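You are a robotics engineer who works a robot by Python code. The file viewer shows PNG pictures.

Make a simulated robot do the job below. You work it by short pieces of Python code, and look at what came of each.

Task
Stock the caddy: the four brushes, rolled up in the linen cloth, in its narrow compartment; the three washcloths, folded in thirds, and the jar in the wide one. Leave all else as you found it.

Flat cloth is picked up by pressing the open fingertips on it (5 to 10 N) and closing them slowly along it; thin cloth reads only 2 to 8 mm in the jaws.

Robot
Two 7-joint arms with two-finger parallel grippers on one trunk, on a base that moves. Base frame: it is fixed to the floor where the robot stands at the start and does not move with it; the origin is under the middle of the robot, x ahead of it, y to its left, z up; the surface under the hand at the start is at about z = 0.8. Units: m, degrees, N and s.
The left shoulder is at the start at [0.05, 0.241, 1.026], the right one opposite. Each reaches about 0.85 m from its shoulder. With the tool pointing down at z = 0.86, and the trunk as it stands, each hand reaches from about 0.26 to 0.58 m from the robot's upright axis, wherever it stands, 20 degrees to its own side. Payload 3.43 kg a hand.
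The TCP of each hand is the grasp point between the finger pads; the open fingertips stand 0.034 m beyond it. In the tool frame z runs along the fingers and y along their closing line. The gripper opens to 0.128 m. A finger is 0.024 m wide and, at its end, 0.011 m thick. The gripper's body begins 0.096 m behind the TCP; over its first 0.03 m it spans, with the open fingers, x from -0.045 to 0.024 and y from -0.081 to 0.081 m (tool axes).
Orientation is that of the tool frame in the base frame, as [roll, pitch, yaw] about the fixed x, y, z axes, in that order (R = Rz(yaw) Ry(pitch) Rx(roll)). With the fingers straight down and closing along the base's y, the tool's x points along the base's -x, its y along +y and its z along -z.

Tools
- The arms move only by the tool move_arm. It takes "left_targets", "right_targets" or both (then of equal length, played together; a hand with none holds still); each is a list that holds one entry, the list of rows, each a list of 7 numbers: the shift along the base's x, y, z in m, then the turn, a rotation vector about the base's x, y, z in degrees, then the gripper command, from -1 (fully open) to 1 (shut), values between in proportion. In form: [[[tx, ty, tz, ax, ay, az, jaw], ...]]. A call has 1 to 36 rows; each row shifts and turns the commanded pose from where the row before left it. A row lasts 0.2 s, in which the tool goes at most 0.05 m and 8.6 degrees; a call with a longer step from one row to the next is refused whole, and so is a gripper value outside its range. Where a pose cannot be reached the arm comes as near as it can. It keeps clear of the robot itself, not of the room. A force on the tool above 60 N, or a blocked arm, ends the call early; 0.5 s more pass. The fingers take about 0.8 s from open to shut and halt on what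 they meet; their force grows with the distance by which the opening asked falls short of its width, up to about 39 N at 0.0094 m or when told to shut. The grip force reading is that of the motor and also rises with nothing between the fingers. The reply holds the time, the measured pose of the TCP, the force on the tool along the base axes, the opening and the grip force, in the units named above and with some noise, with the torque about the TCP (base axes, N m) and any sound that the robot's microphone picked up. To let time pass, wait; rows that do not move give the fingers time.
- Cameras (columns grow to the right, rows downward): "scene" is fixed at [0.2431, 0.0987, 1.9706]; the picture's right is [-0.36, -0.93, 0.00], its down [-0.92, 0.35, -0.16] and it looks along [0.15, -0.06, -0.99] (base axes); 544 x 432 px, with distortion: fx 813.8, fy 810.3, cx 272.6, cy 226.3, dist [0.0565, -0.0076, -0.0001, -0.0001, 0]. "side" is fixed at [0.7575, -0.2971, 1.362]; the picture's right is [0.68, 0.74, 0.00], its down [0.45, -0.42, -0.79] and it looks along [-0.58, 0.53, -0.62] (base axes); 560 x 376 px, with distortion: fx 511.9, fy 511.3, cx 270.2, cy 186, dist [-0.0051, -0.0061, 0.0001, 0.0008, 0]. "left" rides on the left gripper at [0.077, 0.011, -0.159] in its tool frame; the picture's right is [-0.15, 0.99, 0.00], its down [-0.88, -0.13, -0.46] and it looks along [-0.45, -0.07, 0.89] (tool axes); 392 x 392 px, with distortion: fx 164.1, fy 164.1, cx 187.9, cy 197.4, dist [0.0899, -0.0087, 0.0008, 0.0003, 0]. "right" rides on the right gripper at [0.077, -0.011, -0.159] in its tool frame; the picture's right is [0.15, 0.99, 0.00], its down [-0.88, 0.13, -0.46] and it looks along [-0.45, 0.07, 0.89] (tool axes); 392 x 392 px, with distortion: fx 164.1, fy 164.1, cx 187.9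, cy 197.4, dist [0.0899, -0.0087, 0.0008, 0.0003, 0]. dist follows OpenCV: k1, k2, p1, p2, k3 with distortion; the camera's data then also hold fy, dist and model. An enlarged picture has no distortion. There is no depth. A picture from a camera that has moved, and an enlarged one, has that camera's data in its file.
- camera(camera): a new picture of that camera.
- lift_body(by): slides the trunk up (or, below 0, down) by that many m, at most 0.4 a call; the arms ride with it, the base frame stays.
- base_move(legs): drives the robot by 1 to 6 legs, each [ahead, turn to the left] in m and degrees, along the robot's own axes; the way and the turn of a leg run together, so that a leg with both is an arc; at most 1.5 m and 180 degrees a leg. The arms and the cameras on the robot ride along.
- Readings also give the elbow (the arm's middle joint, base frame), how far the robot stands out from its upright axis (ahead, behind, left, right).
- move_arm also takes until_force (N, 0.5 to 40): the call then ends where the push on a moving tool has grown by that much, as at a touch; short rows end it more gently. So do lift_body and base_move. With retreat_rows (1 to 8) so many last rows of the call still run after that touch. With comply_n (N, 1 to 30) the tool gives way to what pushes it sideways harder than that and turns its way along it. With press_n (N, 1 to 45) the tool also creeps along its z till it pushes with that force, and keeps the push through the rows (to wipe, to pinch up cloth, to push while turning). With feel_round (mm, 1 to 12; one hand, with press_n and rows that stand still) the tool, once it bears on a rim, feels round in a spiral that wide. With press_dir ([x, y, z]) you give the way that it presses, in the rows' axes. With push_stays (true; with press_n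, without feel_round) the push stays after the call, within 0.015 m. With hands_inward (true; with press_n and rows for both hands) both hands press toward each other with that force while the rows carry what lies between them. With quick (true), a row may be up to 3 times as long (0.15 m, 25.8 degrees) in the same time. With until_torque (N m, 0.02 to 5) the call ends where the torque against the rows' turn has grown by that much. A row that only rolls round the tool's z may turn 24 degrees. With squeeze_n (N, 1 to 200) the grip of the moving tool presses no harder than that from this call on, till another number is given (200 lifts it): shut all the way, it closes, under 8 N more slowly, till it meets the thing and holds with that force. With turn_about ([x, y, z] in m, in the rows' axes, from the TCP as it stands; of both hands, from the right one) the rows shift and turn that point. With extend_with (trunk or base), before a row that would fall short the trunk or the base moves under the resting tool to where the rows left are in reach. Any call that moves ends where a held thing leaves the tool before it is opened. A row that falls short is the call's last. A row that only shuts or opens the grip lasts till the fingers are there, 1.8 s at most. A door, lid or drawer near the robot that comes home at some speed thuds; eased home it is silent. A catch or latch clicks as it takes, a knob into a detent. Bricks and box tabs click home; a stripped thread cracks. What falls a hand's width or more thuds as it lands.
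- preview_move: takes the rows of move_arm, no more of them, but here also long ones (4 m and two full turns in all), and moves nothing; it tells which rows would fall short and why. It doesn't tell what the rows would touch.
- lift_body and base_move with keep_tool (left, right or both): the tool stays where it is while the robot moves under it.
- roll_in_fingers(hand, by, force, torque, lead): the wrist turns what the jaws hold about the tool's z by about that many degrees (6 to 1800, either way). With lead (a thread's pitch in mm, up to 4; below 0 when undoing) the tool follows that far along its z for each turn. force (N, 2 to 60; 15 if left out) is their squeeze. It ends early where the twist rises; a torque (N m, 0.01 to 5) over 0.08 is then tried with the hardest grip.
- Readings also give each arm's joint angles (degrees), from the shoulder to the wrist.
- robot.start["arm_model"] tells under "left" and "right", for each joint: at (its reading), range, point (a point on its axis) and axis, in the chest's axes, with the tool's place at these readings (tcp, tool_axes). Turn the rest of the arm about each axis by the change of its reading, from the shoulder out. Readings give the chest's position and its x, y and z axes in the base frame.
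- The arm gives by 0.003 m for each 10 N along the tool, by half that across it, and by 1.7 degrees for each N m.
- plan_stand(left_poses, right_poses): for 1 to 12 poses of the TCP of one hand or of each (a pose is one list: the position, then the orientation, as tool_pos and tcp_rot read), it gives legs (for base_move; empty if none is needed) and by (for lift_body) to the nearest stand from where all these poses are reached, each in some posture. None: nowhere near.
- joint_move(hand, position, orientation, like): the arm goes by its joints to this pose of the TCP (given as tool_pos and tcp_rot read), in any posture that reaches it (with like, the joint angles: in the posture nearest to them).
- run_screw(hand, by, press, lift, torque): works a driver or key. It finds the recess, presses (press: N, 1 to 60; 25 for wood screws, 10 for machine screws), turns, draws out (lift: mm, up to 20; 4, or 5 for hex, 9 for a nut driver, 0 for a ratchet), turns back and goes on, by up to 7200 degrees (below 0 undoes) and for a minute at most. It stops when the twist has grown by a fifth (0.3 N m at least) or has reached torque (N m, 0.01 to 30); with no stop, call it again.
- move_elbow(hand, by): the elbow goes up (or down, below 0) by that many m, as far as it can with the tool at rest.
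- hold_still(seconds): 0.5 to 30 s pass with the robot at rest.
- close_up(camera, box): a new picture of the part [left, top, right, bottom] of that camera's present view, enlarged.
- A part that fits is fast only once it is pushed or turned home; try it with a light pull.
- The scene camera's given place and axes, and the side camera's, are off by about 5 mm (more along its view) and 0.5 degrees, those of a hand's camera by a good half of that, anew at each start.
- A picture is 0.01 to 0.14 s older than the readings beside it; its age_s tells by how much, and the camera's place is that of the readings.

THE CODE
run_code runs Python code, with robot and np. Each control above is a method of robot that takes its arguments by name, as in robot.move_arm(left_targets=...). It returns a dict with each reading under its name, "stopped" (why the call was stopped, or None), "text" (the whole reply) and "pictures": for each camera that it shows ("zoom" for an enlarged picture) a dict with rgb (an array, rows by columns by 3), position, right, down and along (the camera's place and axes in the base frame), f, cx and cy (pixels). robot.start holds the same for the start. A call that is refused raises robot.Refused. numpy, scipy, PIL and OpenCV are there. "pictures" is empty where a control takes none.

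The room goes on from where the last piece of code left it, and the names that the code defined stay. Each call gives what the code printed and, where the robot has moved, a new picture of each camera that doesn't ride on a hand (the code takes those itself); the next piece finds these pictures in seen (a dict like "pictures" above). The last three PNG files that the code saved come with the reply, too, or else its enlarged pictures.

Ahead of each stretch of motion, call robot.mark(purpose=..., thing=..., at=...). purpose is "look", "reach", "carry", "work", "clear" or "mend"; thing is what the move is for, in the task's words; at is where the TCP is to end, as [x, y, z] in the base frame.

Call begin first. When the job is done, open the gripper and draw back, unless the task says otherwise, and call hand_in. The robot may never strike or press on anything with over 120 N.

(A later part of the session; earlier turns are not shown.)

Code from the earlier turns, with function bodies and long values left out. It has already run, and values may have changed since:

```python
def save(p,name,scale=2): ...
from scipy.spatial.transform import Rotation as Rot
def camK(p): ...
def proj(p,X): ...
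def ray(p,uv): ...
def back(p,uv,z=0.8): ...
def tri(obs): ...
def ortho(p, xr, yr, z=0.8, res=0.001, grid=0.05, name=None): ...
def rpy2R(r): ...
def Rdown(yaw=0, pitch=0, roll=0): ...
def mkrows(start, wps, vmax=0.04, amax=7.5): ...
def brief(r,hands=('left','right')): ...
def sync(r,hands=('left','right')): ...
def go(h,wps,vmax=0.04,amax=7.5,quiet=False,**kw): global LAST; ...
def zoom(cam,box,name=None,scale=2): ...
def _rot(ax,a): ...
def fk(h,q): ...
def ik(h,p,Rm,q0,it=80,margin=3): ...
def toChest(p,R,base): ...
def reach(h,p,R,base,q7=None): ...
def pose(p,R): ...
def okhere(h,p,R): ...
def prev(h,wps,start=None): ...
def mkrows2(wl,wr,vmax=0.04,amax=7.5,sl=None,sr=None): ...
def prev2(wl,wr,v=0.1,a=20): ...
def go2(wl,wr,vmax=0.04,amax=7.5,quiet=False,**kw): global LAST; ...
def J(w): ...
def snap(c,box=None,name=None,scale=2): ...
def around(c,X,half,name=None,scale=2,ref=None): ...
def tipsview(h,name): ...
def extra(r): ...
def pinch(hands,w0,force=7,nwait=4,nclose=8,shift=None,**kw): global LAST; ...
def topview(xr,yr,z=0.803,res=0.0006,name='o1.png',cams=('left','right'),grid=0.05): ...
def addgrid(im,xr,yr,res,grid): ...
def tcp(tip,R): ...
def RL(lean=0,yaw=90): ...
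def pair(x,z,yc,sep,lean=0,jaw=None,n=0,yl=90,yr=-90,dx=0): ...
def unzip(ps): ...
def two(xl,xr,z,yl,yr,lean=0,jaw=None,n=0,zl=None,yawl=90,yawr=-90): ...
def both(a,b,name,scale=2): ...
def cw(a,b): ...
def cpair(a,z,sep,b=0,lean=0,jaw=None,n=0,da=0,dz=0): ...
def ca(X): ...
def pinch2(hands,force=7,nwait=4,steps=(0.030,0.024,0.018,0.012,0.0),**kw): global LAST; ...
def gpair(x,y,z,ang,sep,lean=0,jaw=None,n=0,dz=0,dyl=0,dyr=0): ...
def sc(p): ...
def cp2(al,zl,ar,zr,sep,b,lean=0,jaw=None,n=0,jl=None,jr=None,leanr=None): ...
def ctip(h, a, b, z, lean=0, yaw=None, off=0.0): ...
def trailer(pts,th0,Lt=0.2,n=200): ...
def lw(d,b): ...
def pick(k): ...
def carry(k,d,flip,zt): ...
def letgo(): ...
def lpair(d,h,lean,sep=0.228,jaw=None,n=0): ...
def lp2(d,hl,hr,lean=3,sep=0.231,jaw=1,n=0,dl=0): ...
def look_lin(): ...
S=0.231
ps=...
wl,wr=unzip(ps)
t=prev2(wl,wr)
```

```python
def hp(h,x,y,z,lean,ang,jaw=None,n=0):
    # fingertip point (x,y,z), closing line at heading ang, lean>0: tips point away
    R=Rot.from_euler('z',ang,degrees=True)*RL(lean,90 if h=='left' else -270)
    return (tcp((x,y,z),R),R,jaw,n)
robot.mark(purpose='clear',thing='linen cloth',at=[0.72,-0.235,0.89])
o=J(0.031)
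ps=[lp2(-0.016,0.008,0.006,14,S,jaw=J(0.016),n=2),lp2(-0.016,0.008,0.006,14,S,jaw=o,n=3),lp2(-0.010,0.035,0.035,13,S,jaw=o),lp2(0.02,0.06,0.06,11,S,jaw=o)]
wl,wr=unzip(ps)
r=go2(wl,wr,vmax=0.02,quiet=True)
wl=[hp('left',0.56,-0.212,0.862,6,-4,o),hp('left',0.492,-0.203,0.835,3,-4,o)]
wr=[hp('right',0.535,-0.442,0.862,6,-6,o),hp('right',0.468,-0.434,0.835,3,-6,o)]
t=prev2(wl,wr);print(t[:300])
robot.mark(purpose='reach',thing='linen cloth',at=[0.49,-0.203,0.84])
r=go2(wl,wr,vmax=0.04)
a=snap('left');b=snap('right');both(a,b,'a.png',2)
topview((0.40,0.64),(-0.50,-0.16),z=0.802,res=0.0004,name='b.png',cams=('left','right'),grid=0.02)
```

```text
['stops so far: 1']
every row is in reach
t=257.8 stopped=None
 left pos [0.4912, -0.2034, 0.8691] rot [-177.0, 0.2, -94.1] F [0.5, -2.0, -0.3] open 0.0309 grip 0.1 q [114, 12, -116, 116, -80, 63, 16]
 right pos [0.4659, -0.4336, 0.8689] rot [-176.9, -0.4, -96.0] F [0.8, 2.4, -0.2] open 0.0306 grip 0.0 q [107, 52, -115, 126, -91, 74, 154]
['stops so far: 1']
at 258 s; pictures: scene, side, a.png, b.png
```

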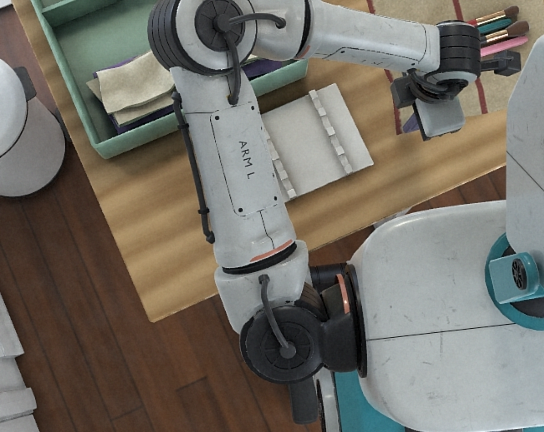

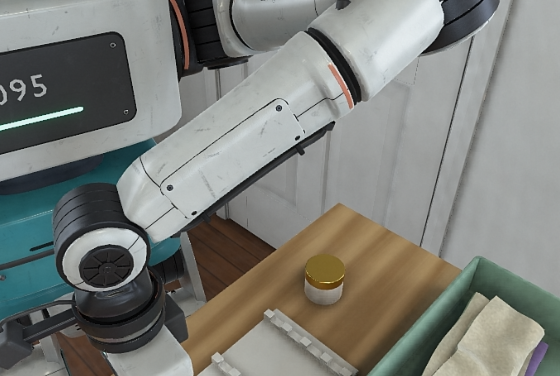

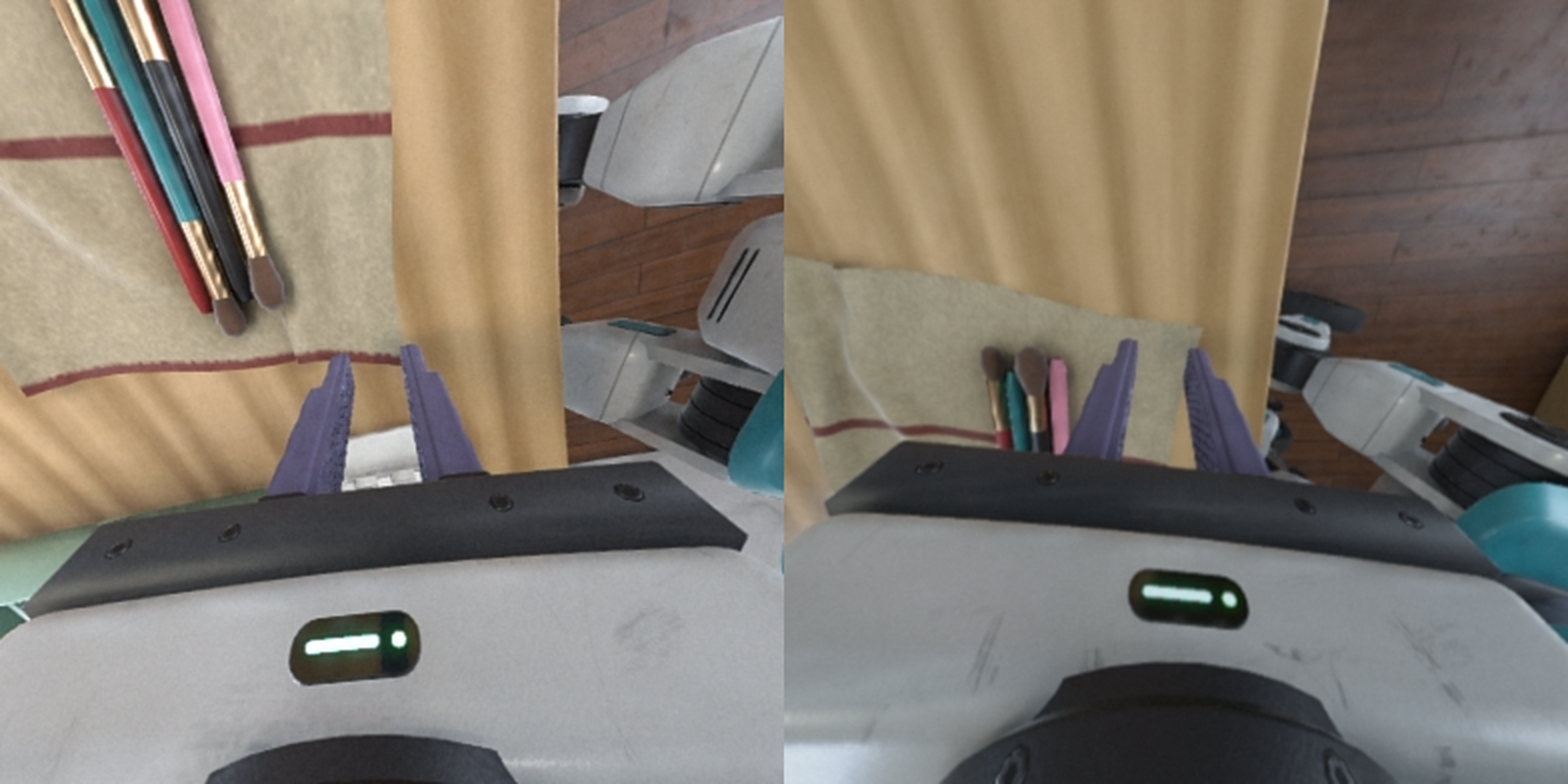

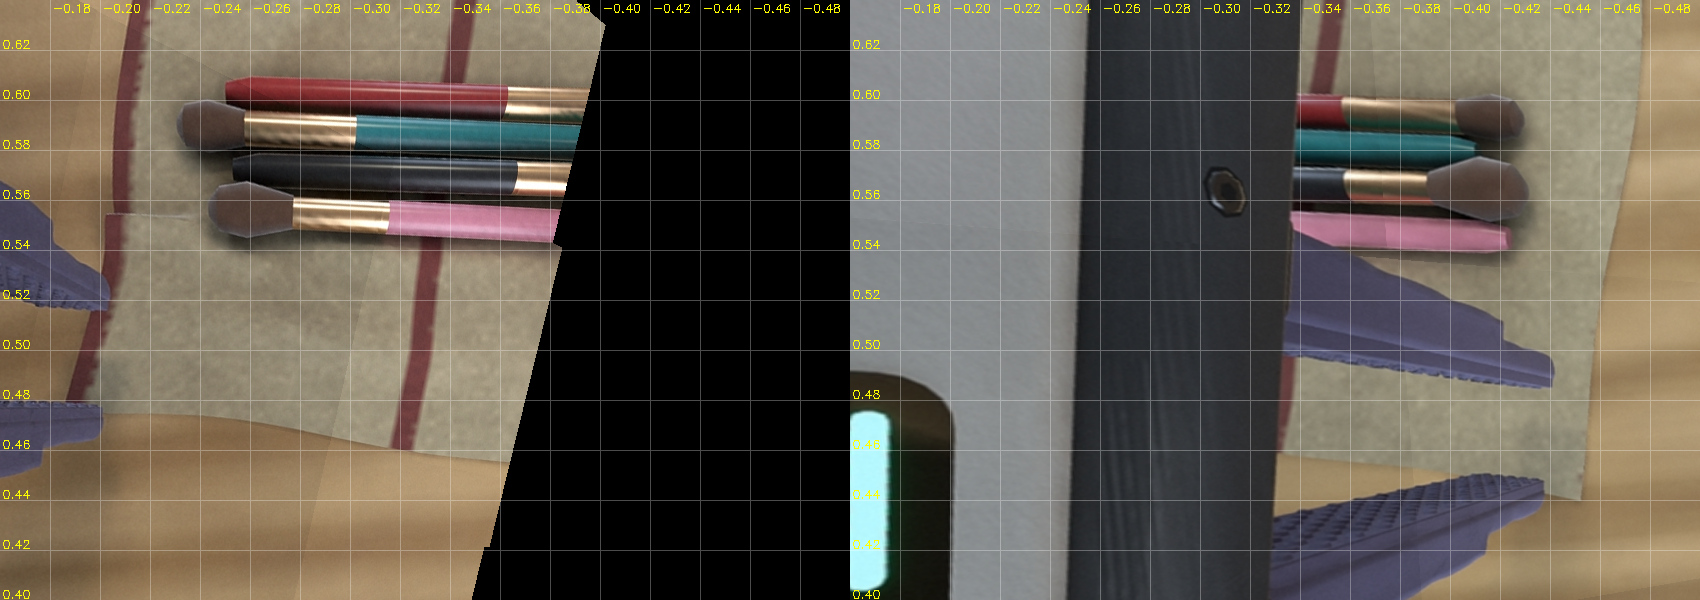

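```python
o=J(0.031)
wl=[hp('left',0.4875,-0.202,0.815,2.5,-4,o),hp('left',0.4875,-0.202,0.8025,2.5,-4,o,2)]
wr=[hp('right',0.4555,-0.4385,0.815,2.5,-8,o),hp('right',0.4555,-0.4385,0.8025,2.5,-8,o,2)]
robot.mark(purpose='reach',thing='linen cloth',at=[0.486,-0.202,0.837])
r=go2(wl,wr,vmax=0.02)
a=zoom('left',[130,110,250,230]);b=zoom('right',[130,110,250,230]);both(a,b,'a.png',2)
```

```text
t=259.7 stopped=None
 left pos [0.486, -0.2018, 0.8363] rot [-177.6, -0.1, -94.1] F [0.4, -1.3, -0.2] open 0.0309 grip 0.1 q [110, 11, -119, 116, -84, 60, 19]
 right pos [0.4537, -0.4379, 0.8364] rot [-177.4, -0.3, -97.7] F [-0.8, -0.8, 0.1] open 0.0306 grip 0.0 q [103, 54, -117, 127, -96, 72, 157]
['stops so far: 1']
at 260 s; pictures: scene, side, a.png
```

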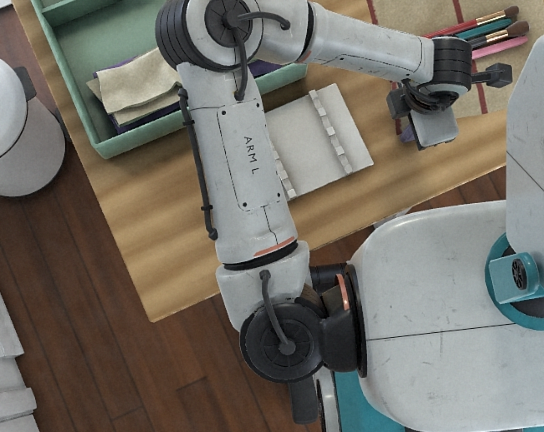

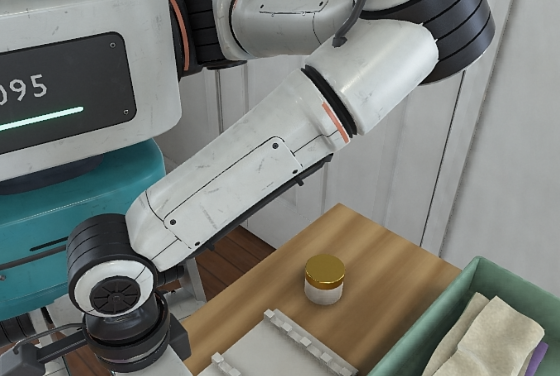

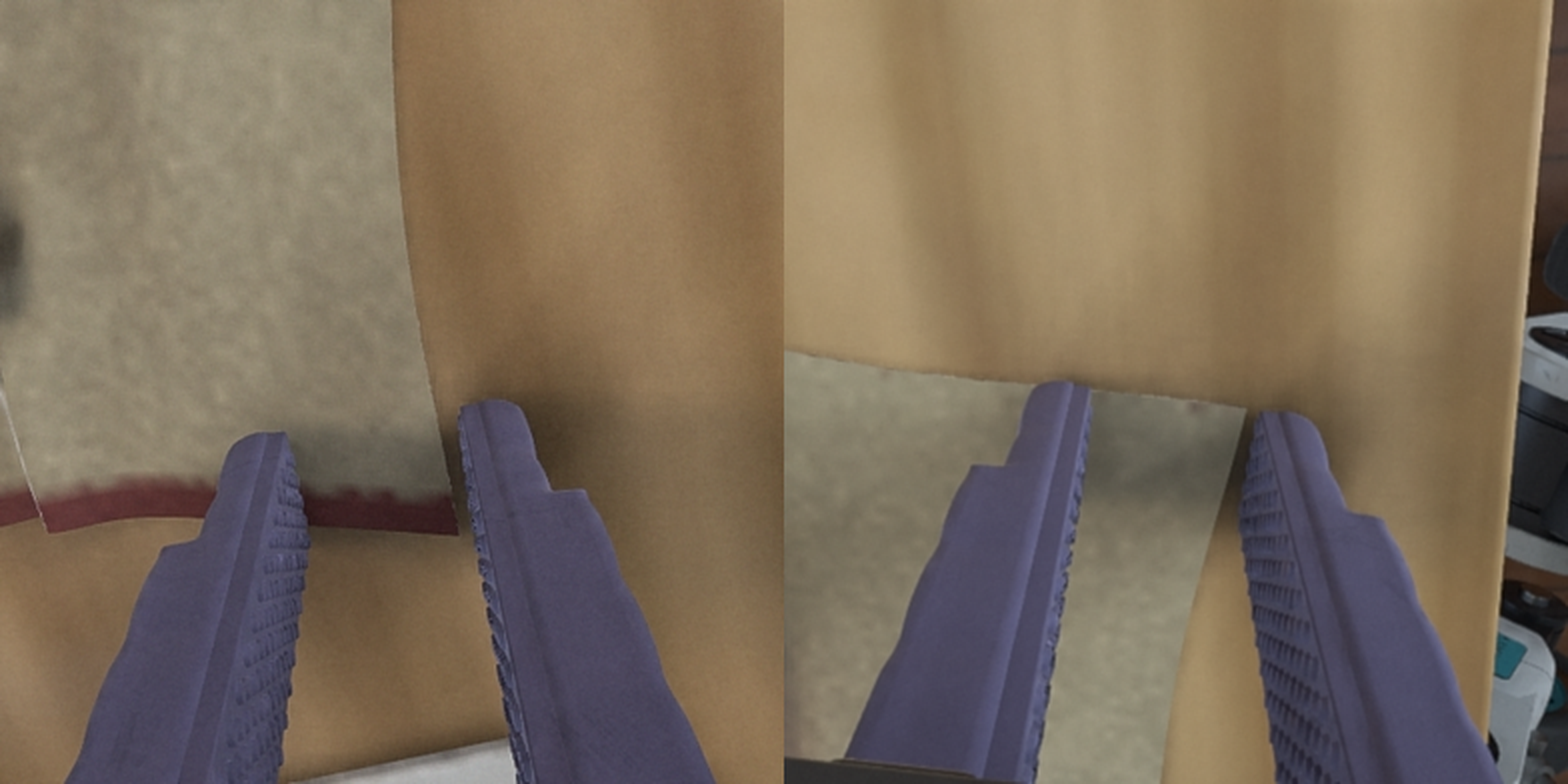

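```python
robot.mark(purpose='work',thing='linen cloth',at=[0.486,-0.202,0.835])
r=pinch2(('left','right'),7,3,(0.025,0.019,0.012,0.0))
a=zoom('left',[130,110,250,230]);b=zoom('right',[130,110,250,230]);both(a,b,'a.png',2)
topview((0.40,0.64),(-0.50,-0.16),z=0.804,res=0.0004,name='b.png',cams=('left','right'),grid=0.02)
```

```text
t=272.5 stopped=None
 left pos [0.4865, -0.2023, 0.8349] rot [-177.4, -0.1, -94.2] F [-1.3, 0.5, 6.7] open 0.0022 grip 13.5 q [110, 10, -119, 116, -85, 60, 19]
 right pos [0.4546, -0.4377, 0.835] rot [-177.1, -0.2, -97.9] F [-2.0, 1.6, 6.6] open 0.0023 grip 6.9 q [103, 54, -117, 127, -97, 71, 157]
at 273 s; pictures: scene, side, a.png, b.png
```

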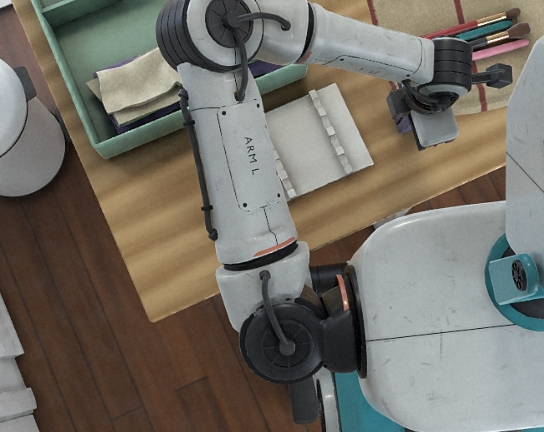

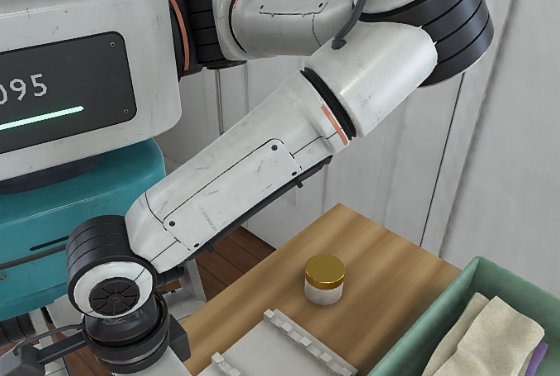

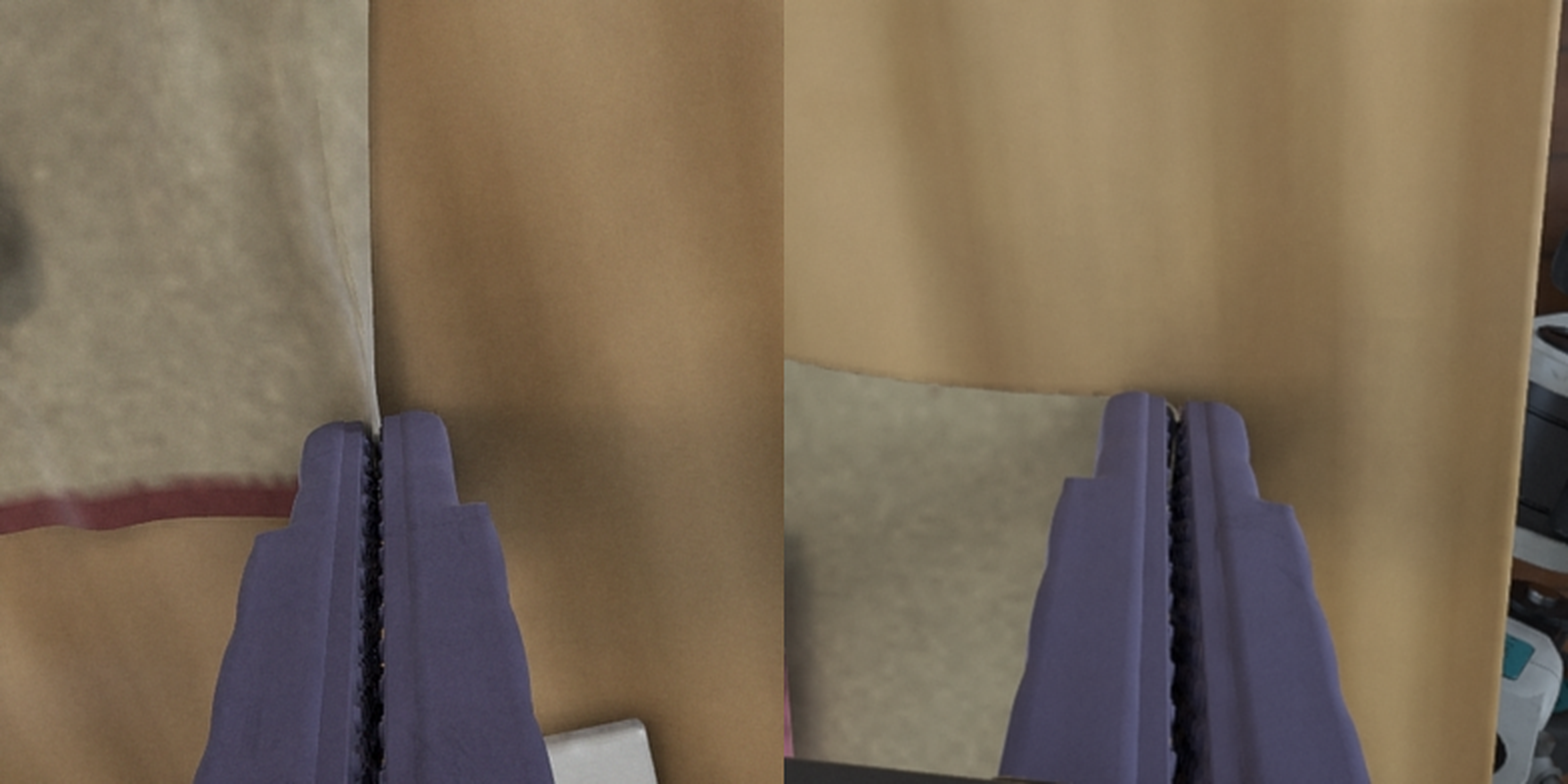

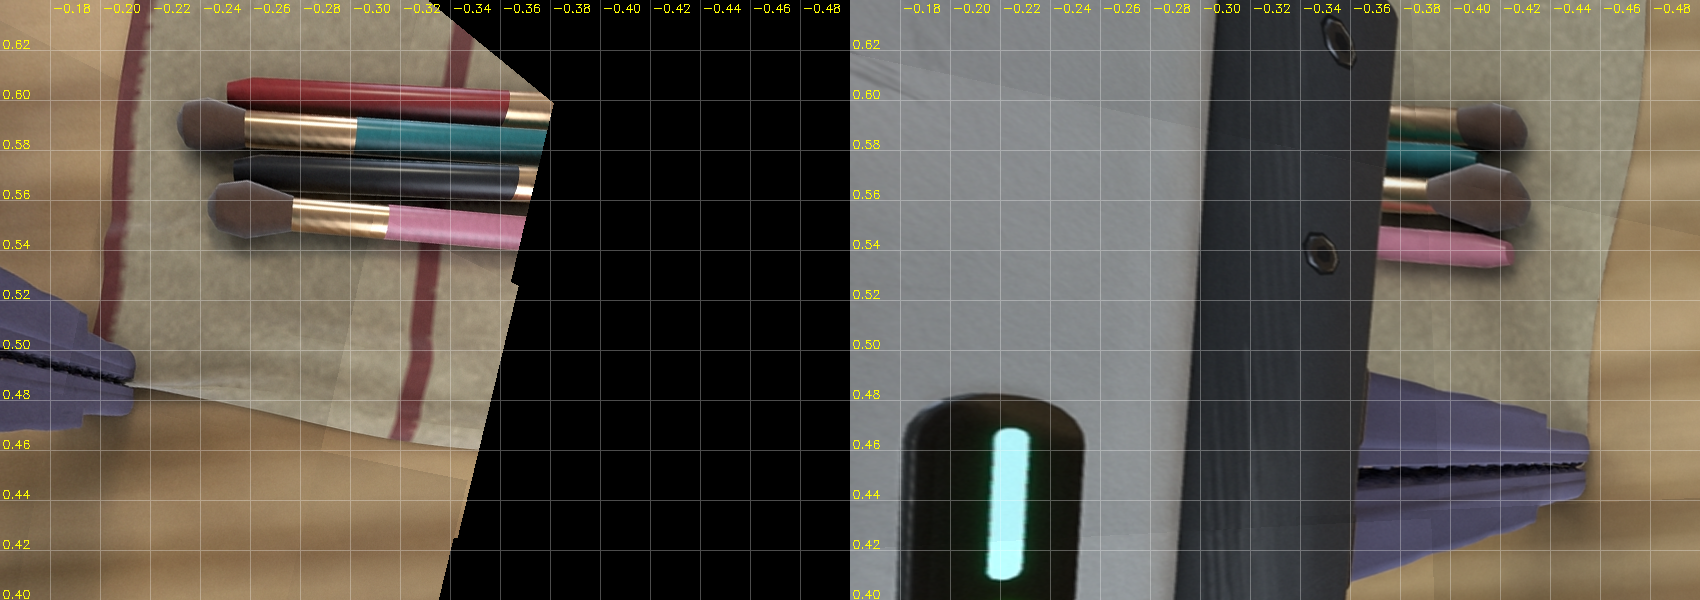

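```python
for dx in (0,-0.02,-0.04):
  for ln in (2,6,10):
    wl=[hp('left',0.6,-0.22,0.86,ln,-6,1),hp('left',0.745+dx,-0.237,0.802,ln,-6,1)]
    wr=[hp('right',0.57,-0.45,0.86,ln,-7,1),hp('right',0.718+dx,-0.467,0.802,ln,-7,1)]
    print(dx,ln,prev2(wl,wr)[:160].replace('\n',' '))
```

```text
0 2 every row is in reach
0 6 every row is in reach
0 10 every row is in reach
-0.02 2 every row is in reach
-0.02 6 every row is in reach
-0.02 10 every row is in reach
-0.04 2 every row is in reach
-0.04 6 every row is in reach
-0.04 10 every row is in reach
at 273 s; pictures: scene, side
```

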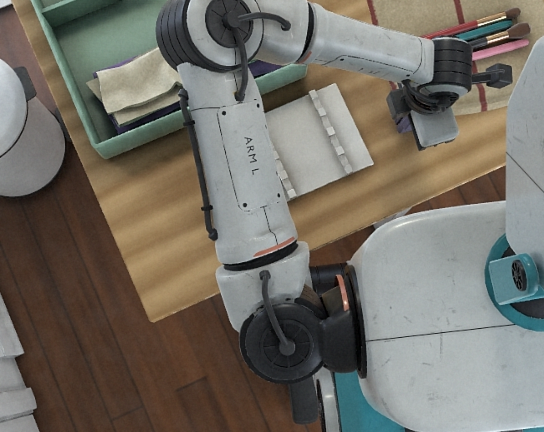

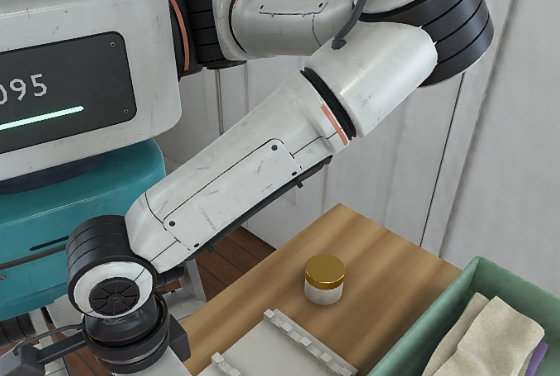

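```python
U=np.array([np.cos(np.radians(-6.7)),np.sin(np.radians(-6.7))])
PL=np.array([0.488,-0.2023]);PR=np.array([0.456,-0.4377])
def fp(Dl,Dr,hl,hr,lean,jaw=1,n=0,inw=0.001):
    a=PL+Dl*U+[0,-inw];b=PR+Dr*U+[0,inw]
    return hp('left',a[0],a[1],0.8+hl,lean,-5,jaw,n),hp('right',b[0],b[1],0.8+hr,lean,-8,jaw,n)
ps=[fp(0,0,0.004,0.004,2.5,n=2),fp(0.006,0.005,0.022,0.024,1),fp(0.025,0.026,0.045,0.050,-3),fp(0.055,0.060,0.058,0.066,-8),fp(0.085,0.092,0.054,0.062,-13),fp(0.107,0.118,0.043,0.048,-17)]
wl,wr=unzip(ps)
t=prev2(wl,wr);print(t[:300])
def look2(xr=(0.46,0.78)):
    a=zoom('left',[90,30,290,230]);b=zoom('right',[90,60,290,260]);both(a,b,'a.png',2)
    topview(xr,(-0.50,-0.16),z=0.812,res=0.0004,name='b.png',cams=('left','scene'),grid=0.02)
if 'every row' in t:
    robot.mark(purpose='work',thing='linen cloth',at=[round(float(v),3) for v in wl[-1][0]])
    r=go2(wl,wr,vmax=0.011)
    look2()
```

```text
every row is in reach
t=277.5 stopped=None
 left pos [0.6052, -0.2163, 0.8719] rot [162.7, 0.1, -95.0] F [1.8, 0.1, 1.0] open 0.0021 grip 12.9 q [99, 12, -110, 73, -60, 83, -26]
 right pos [0.5831, -0.4526, 0.8768] rot [162.6, -0.2, -97.9] F [0.9, 1.5, -2.2] open 0.0023 grip 7.1 q [98, 28, -109, 73, -69, 92, 125]
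['stops so far: 1']
at 278 s; pictures: scene, side, a.png, b.png
```

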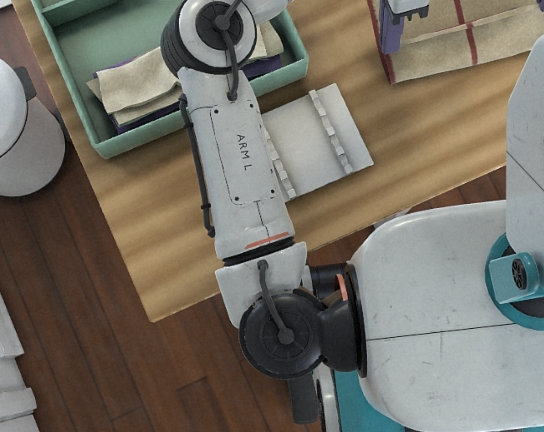

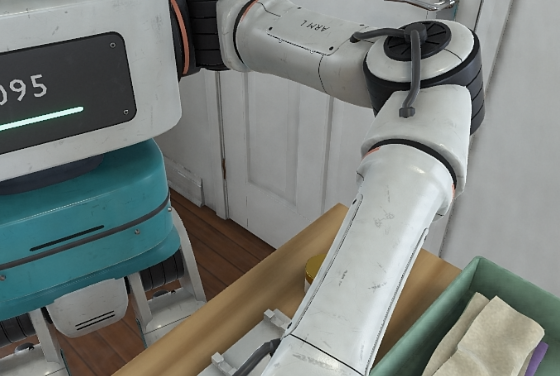

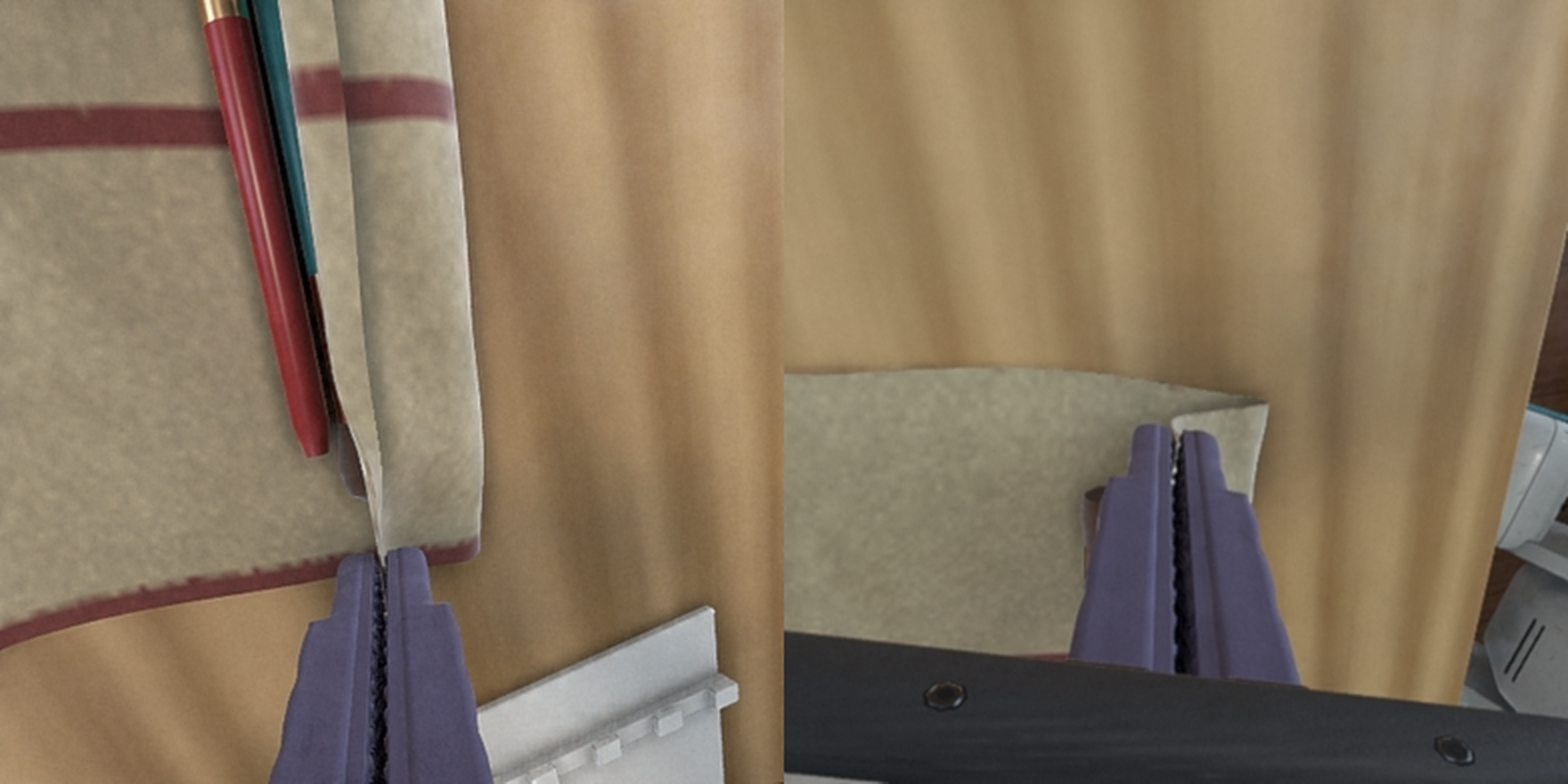

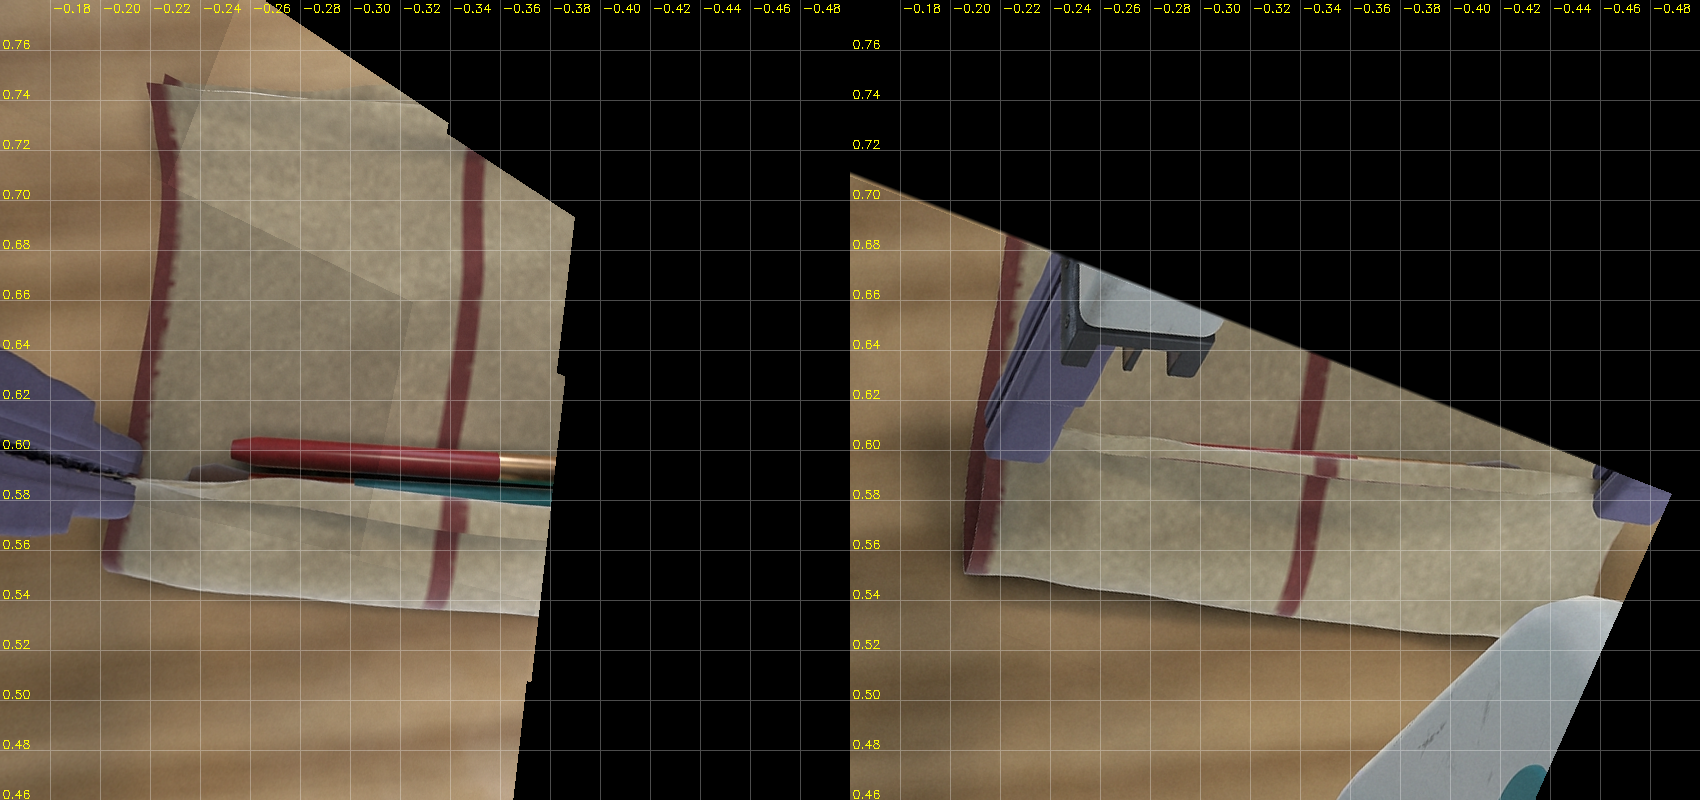

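```python
ps=[fp(0.122,0.133,0.036,0.039,-19),fp(0.134,0.145,0.029,0.030,-20),fp(0.139,0.150,0.018,0.017,-20)]
wl,wr=unzip(ps)
t=prev2(wl,wr);print(t[:300])
if 'every row' in t:
    robot.mark(purpose='work',thing='linen cloth',at=[round(float(v),3) for v in wl[-1][0]])
    r=go2(wl,wr,vmax=0.005)
    look2()
```

```text
every row is in reach
t=280.2 stopped=None
 left pos [0.6377, -0.22, 0.8459] rot [159.8, 0.3, -95.1] F [0.5, -0.5, 0.7] open 0.0021 grip 13.3 q [93, 6, -110, 57, -59, 87, -36]
 right pos [0.6166, -0.4562, 0.8457] rot [159.6, 0.1, -97.9] F [-1.6, 1.1, 1.0] open 0.0023 grip 7.1 q [92, 19, -109, 54, -68, 95, 116]
['stops so far: 1']
at 280 s; pictures: scene, side, a.png, b.png
```

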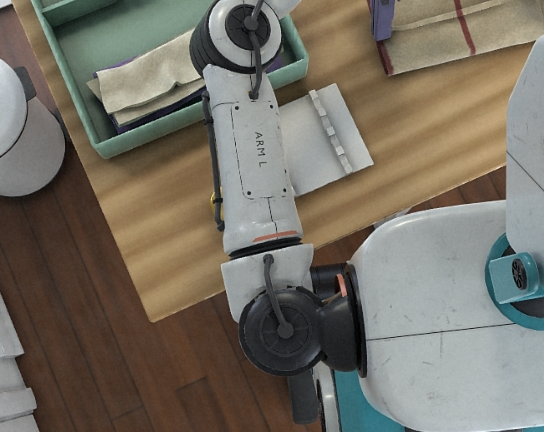

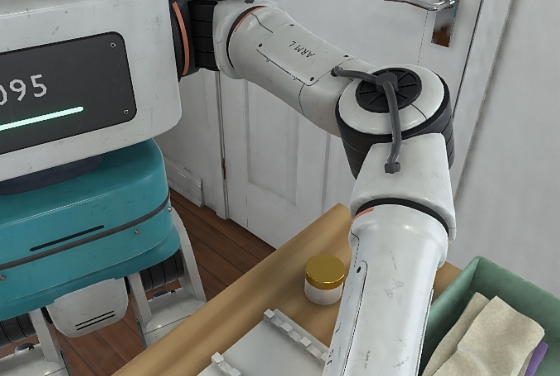

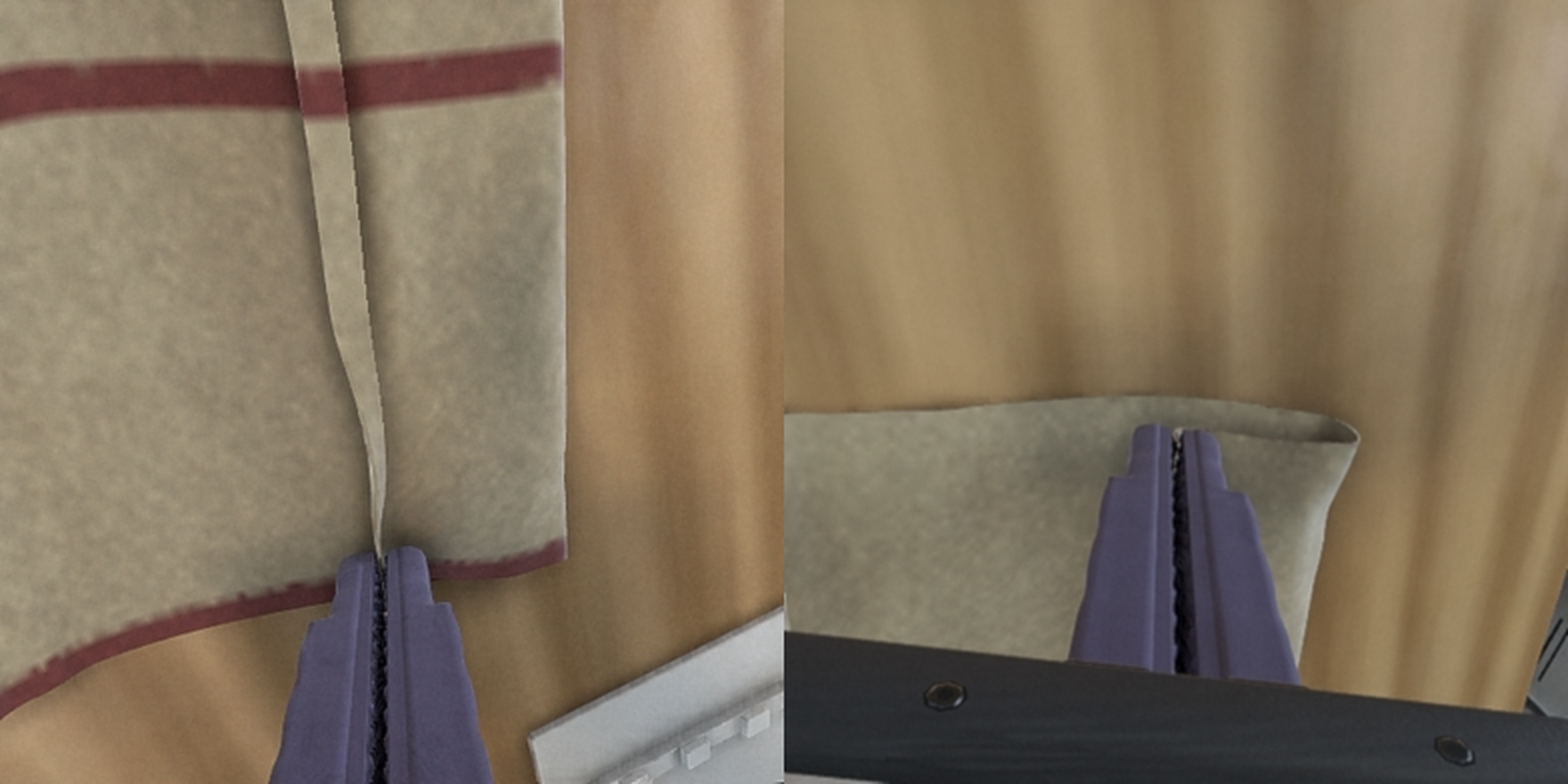

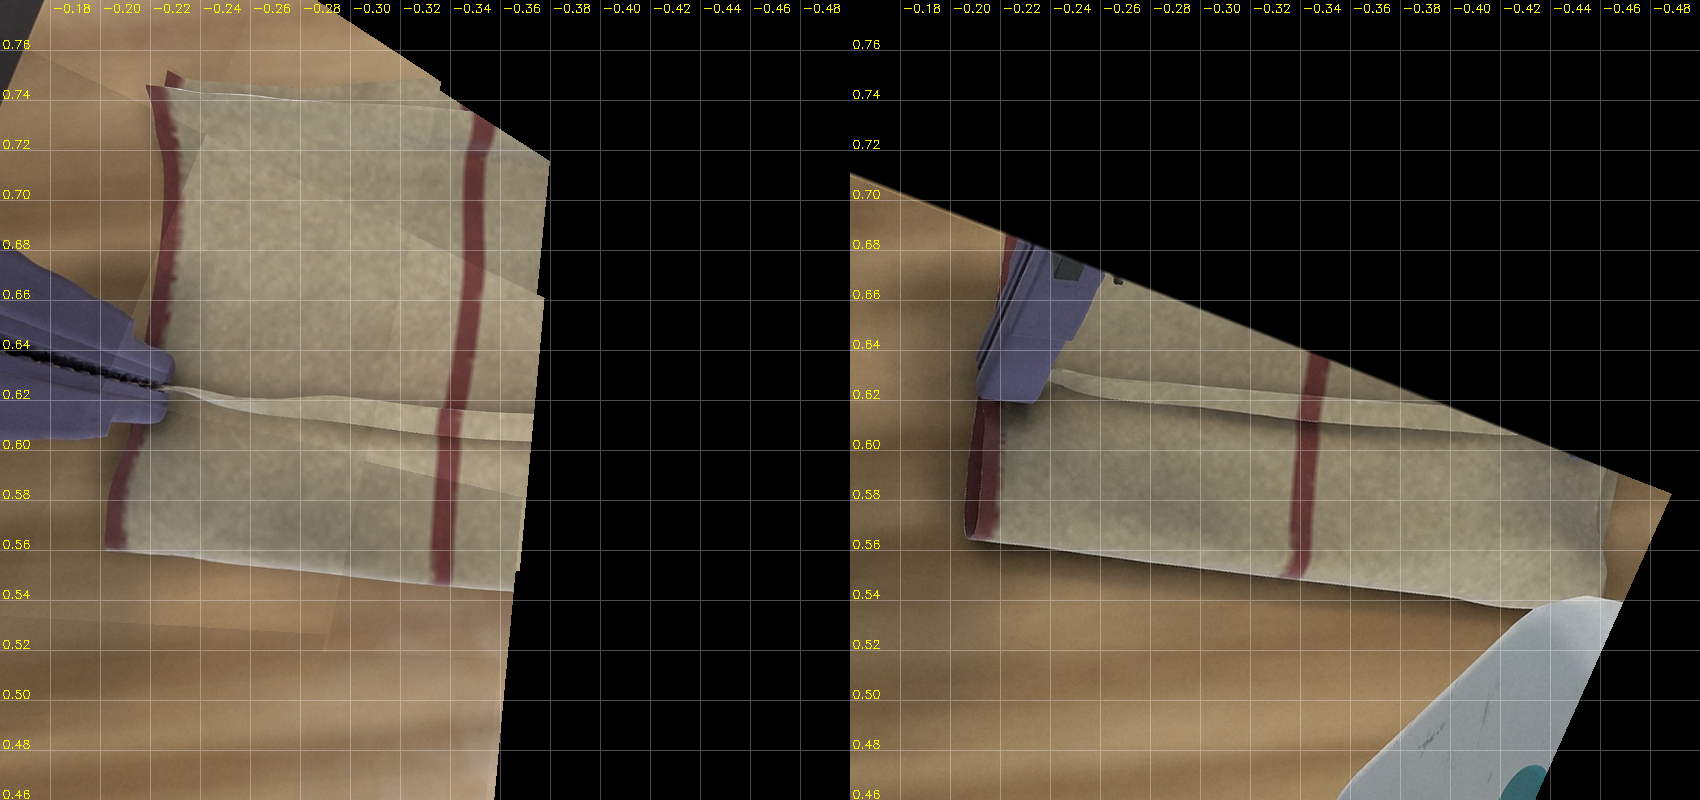

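```python
robot.mark(purpose='clear',thing='linen cloth',at=[0.66,-0.222,0.88])
ps=[fp(0.140,0.151,0.015,0.014,-20,jaw=J(0.012),n=2),fp(0.146,0.157,0.013,0.012,-20,jaw=J(0.022),n=3),fp(0.156,0.167,0.026,0.025,-18,jaw=J(0.026),n=2),fp(0.175,0.186,0.05,0.05,-12,jaw=J(0.03))]
wl,wr=unzip(ps)
r=go2(wl,wr,vmax=0.02,quiet=True)
o=J(0.031)
wl=[hp('left',0.738,-0.238,0.845,2,-5,o)];wr=[hp('right',0.712,-0.468,0.845,2,-7,o)]
robot.mark(purpose='reach',thing='linen cloth',at=[0.738,-0.238,0.84])
print(prev2(wl,wr)[:200])
r=go2(wl,wr,vmax=0.03)
a=snap('left');b=snap('right');both(a,b,'a.png',2)
topview((0.52,0.80),(-0.52,-0.18),z=0.804,res=0.0004,name='b.png',cams=('left','right'),grid=0.02)
c=around('scene',(0.6,-0.33,0.81),80,'c.png',2)
```

```text
['stops so far: 1']
every row is in reach
t=284.5 stopped=None
 left pos [0.7371, -0.2371, 0.8757] rot [-178.4, 0.2, -94.9] F [-0.4, -0.6, 0.1] open 0.0302 grip 0.0 q [99, 3, -114, 51, -70, 77, -37]
 right pos [0.711, -0.4691, 0.8759] rot [-178.2, 0.1, -96.9] F [0.6, -0.3, -0.1] open 0.0303 grip 0.1 q [96, 19, -107, 52, -77, 80, 115]
['stops so far: 1']
at 284 s; pictures: scene, side, a.png, b.png, c.png
```

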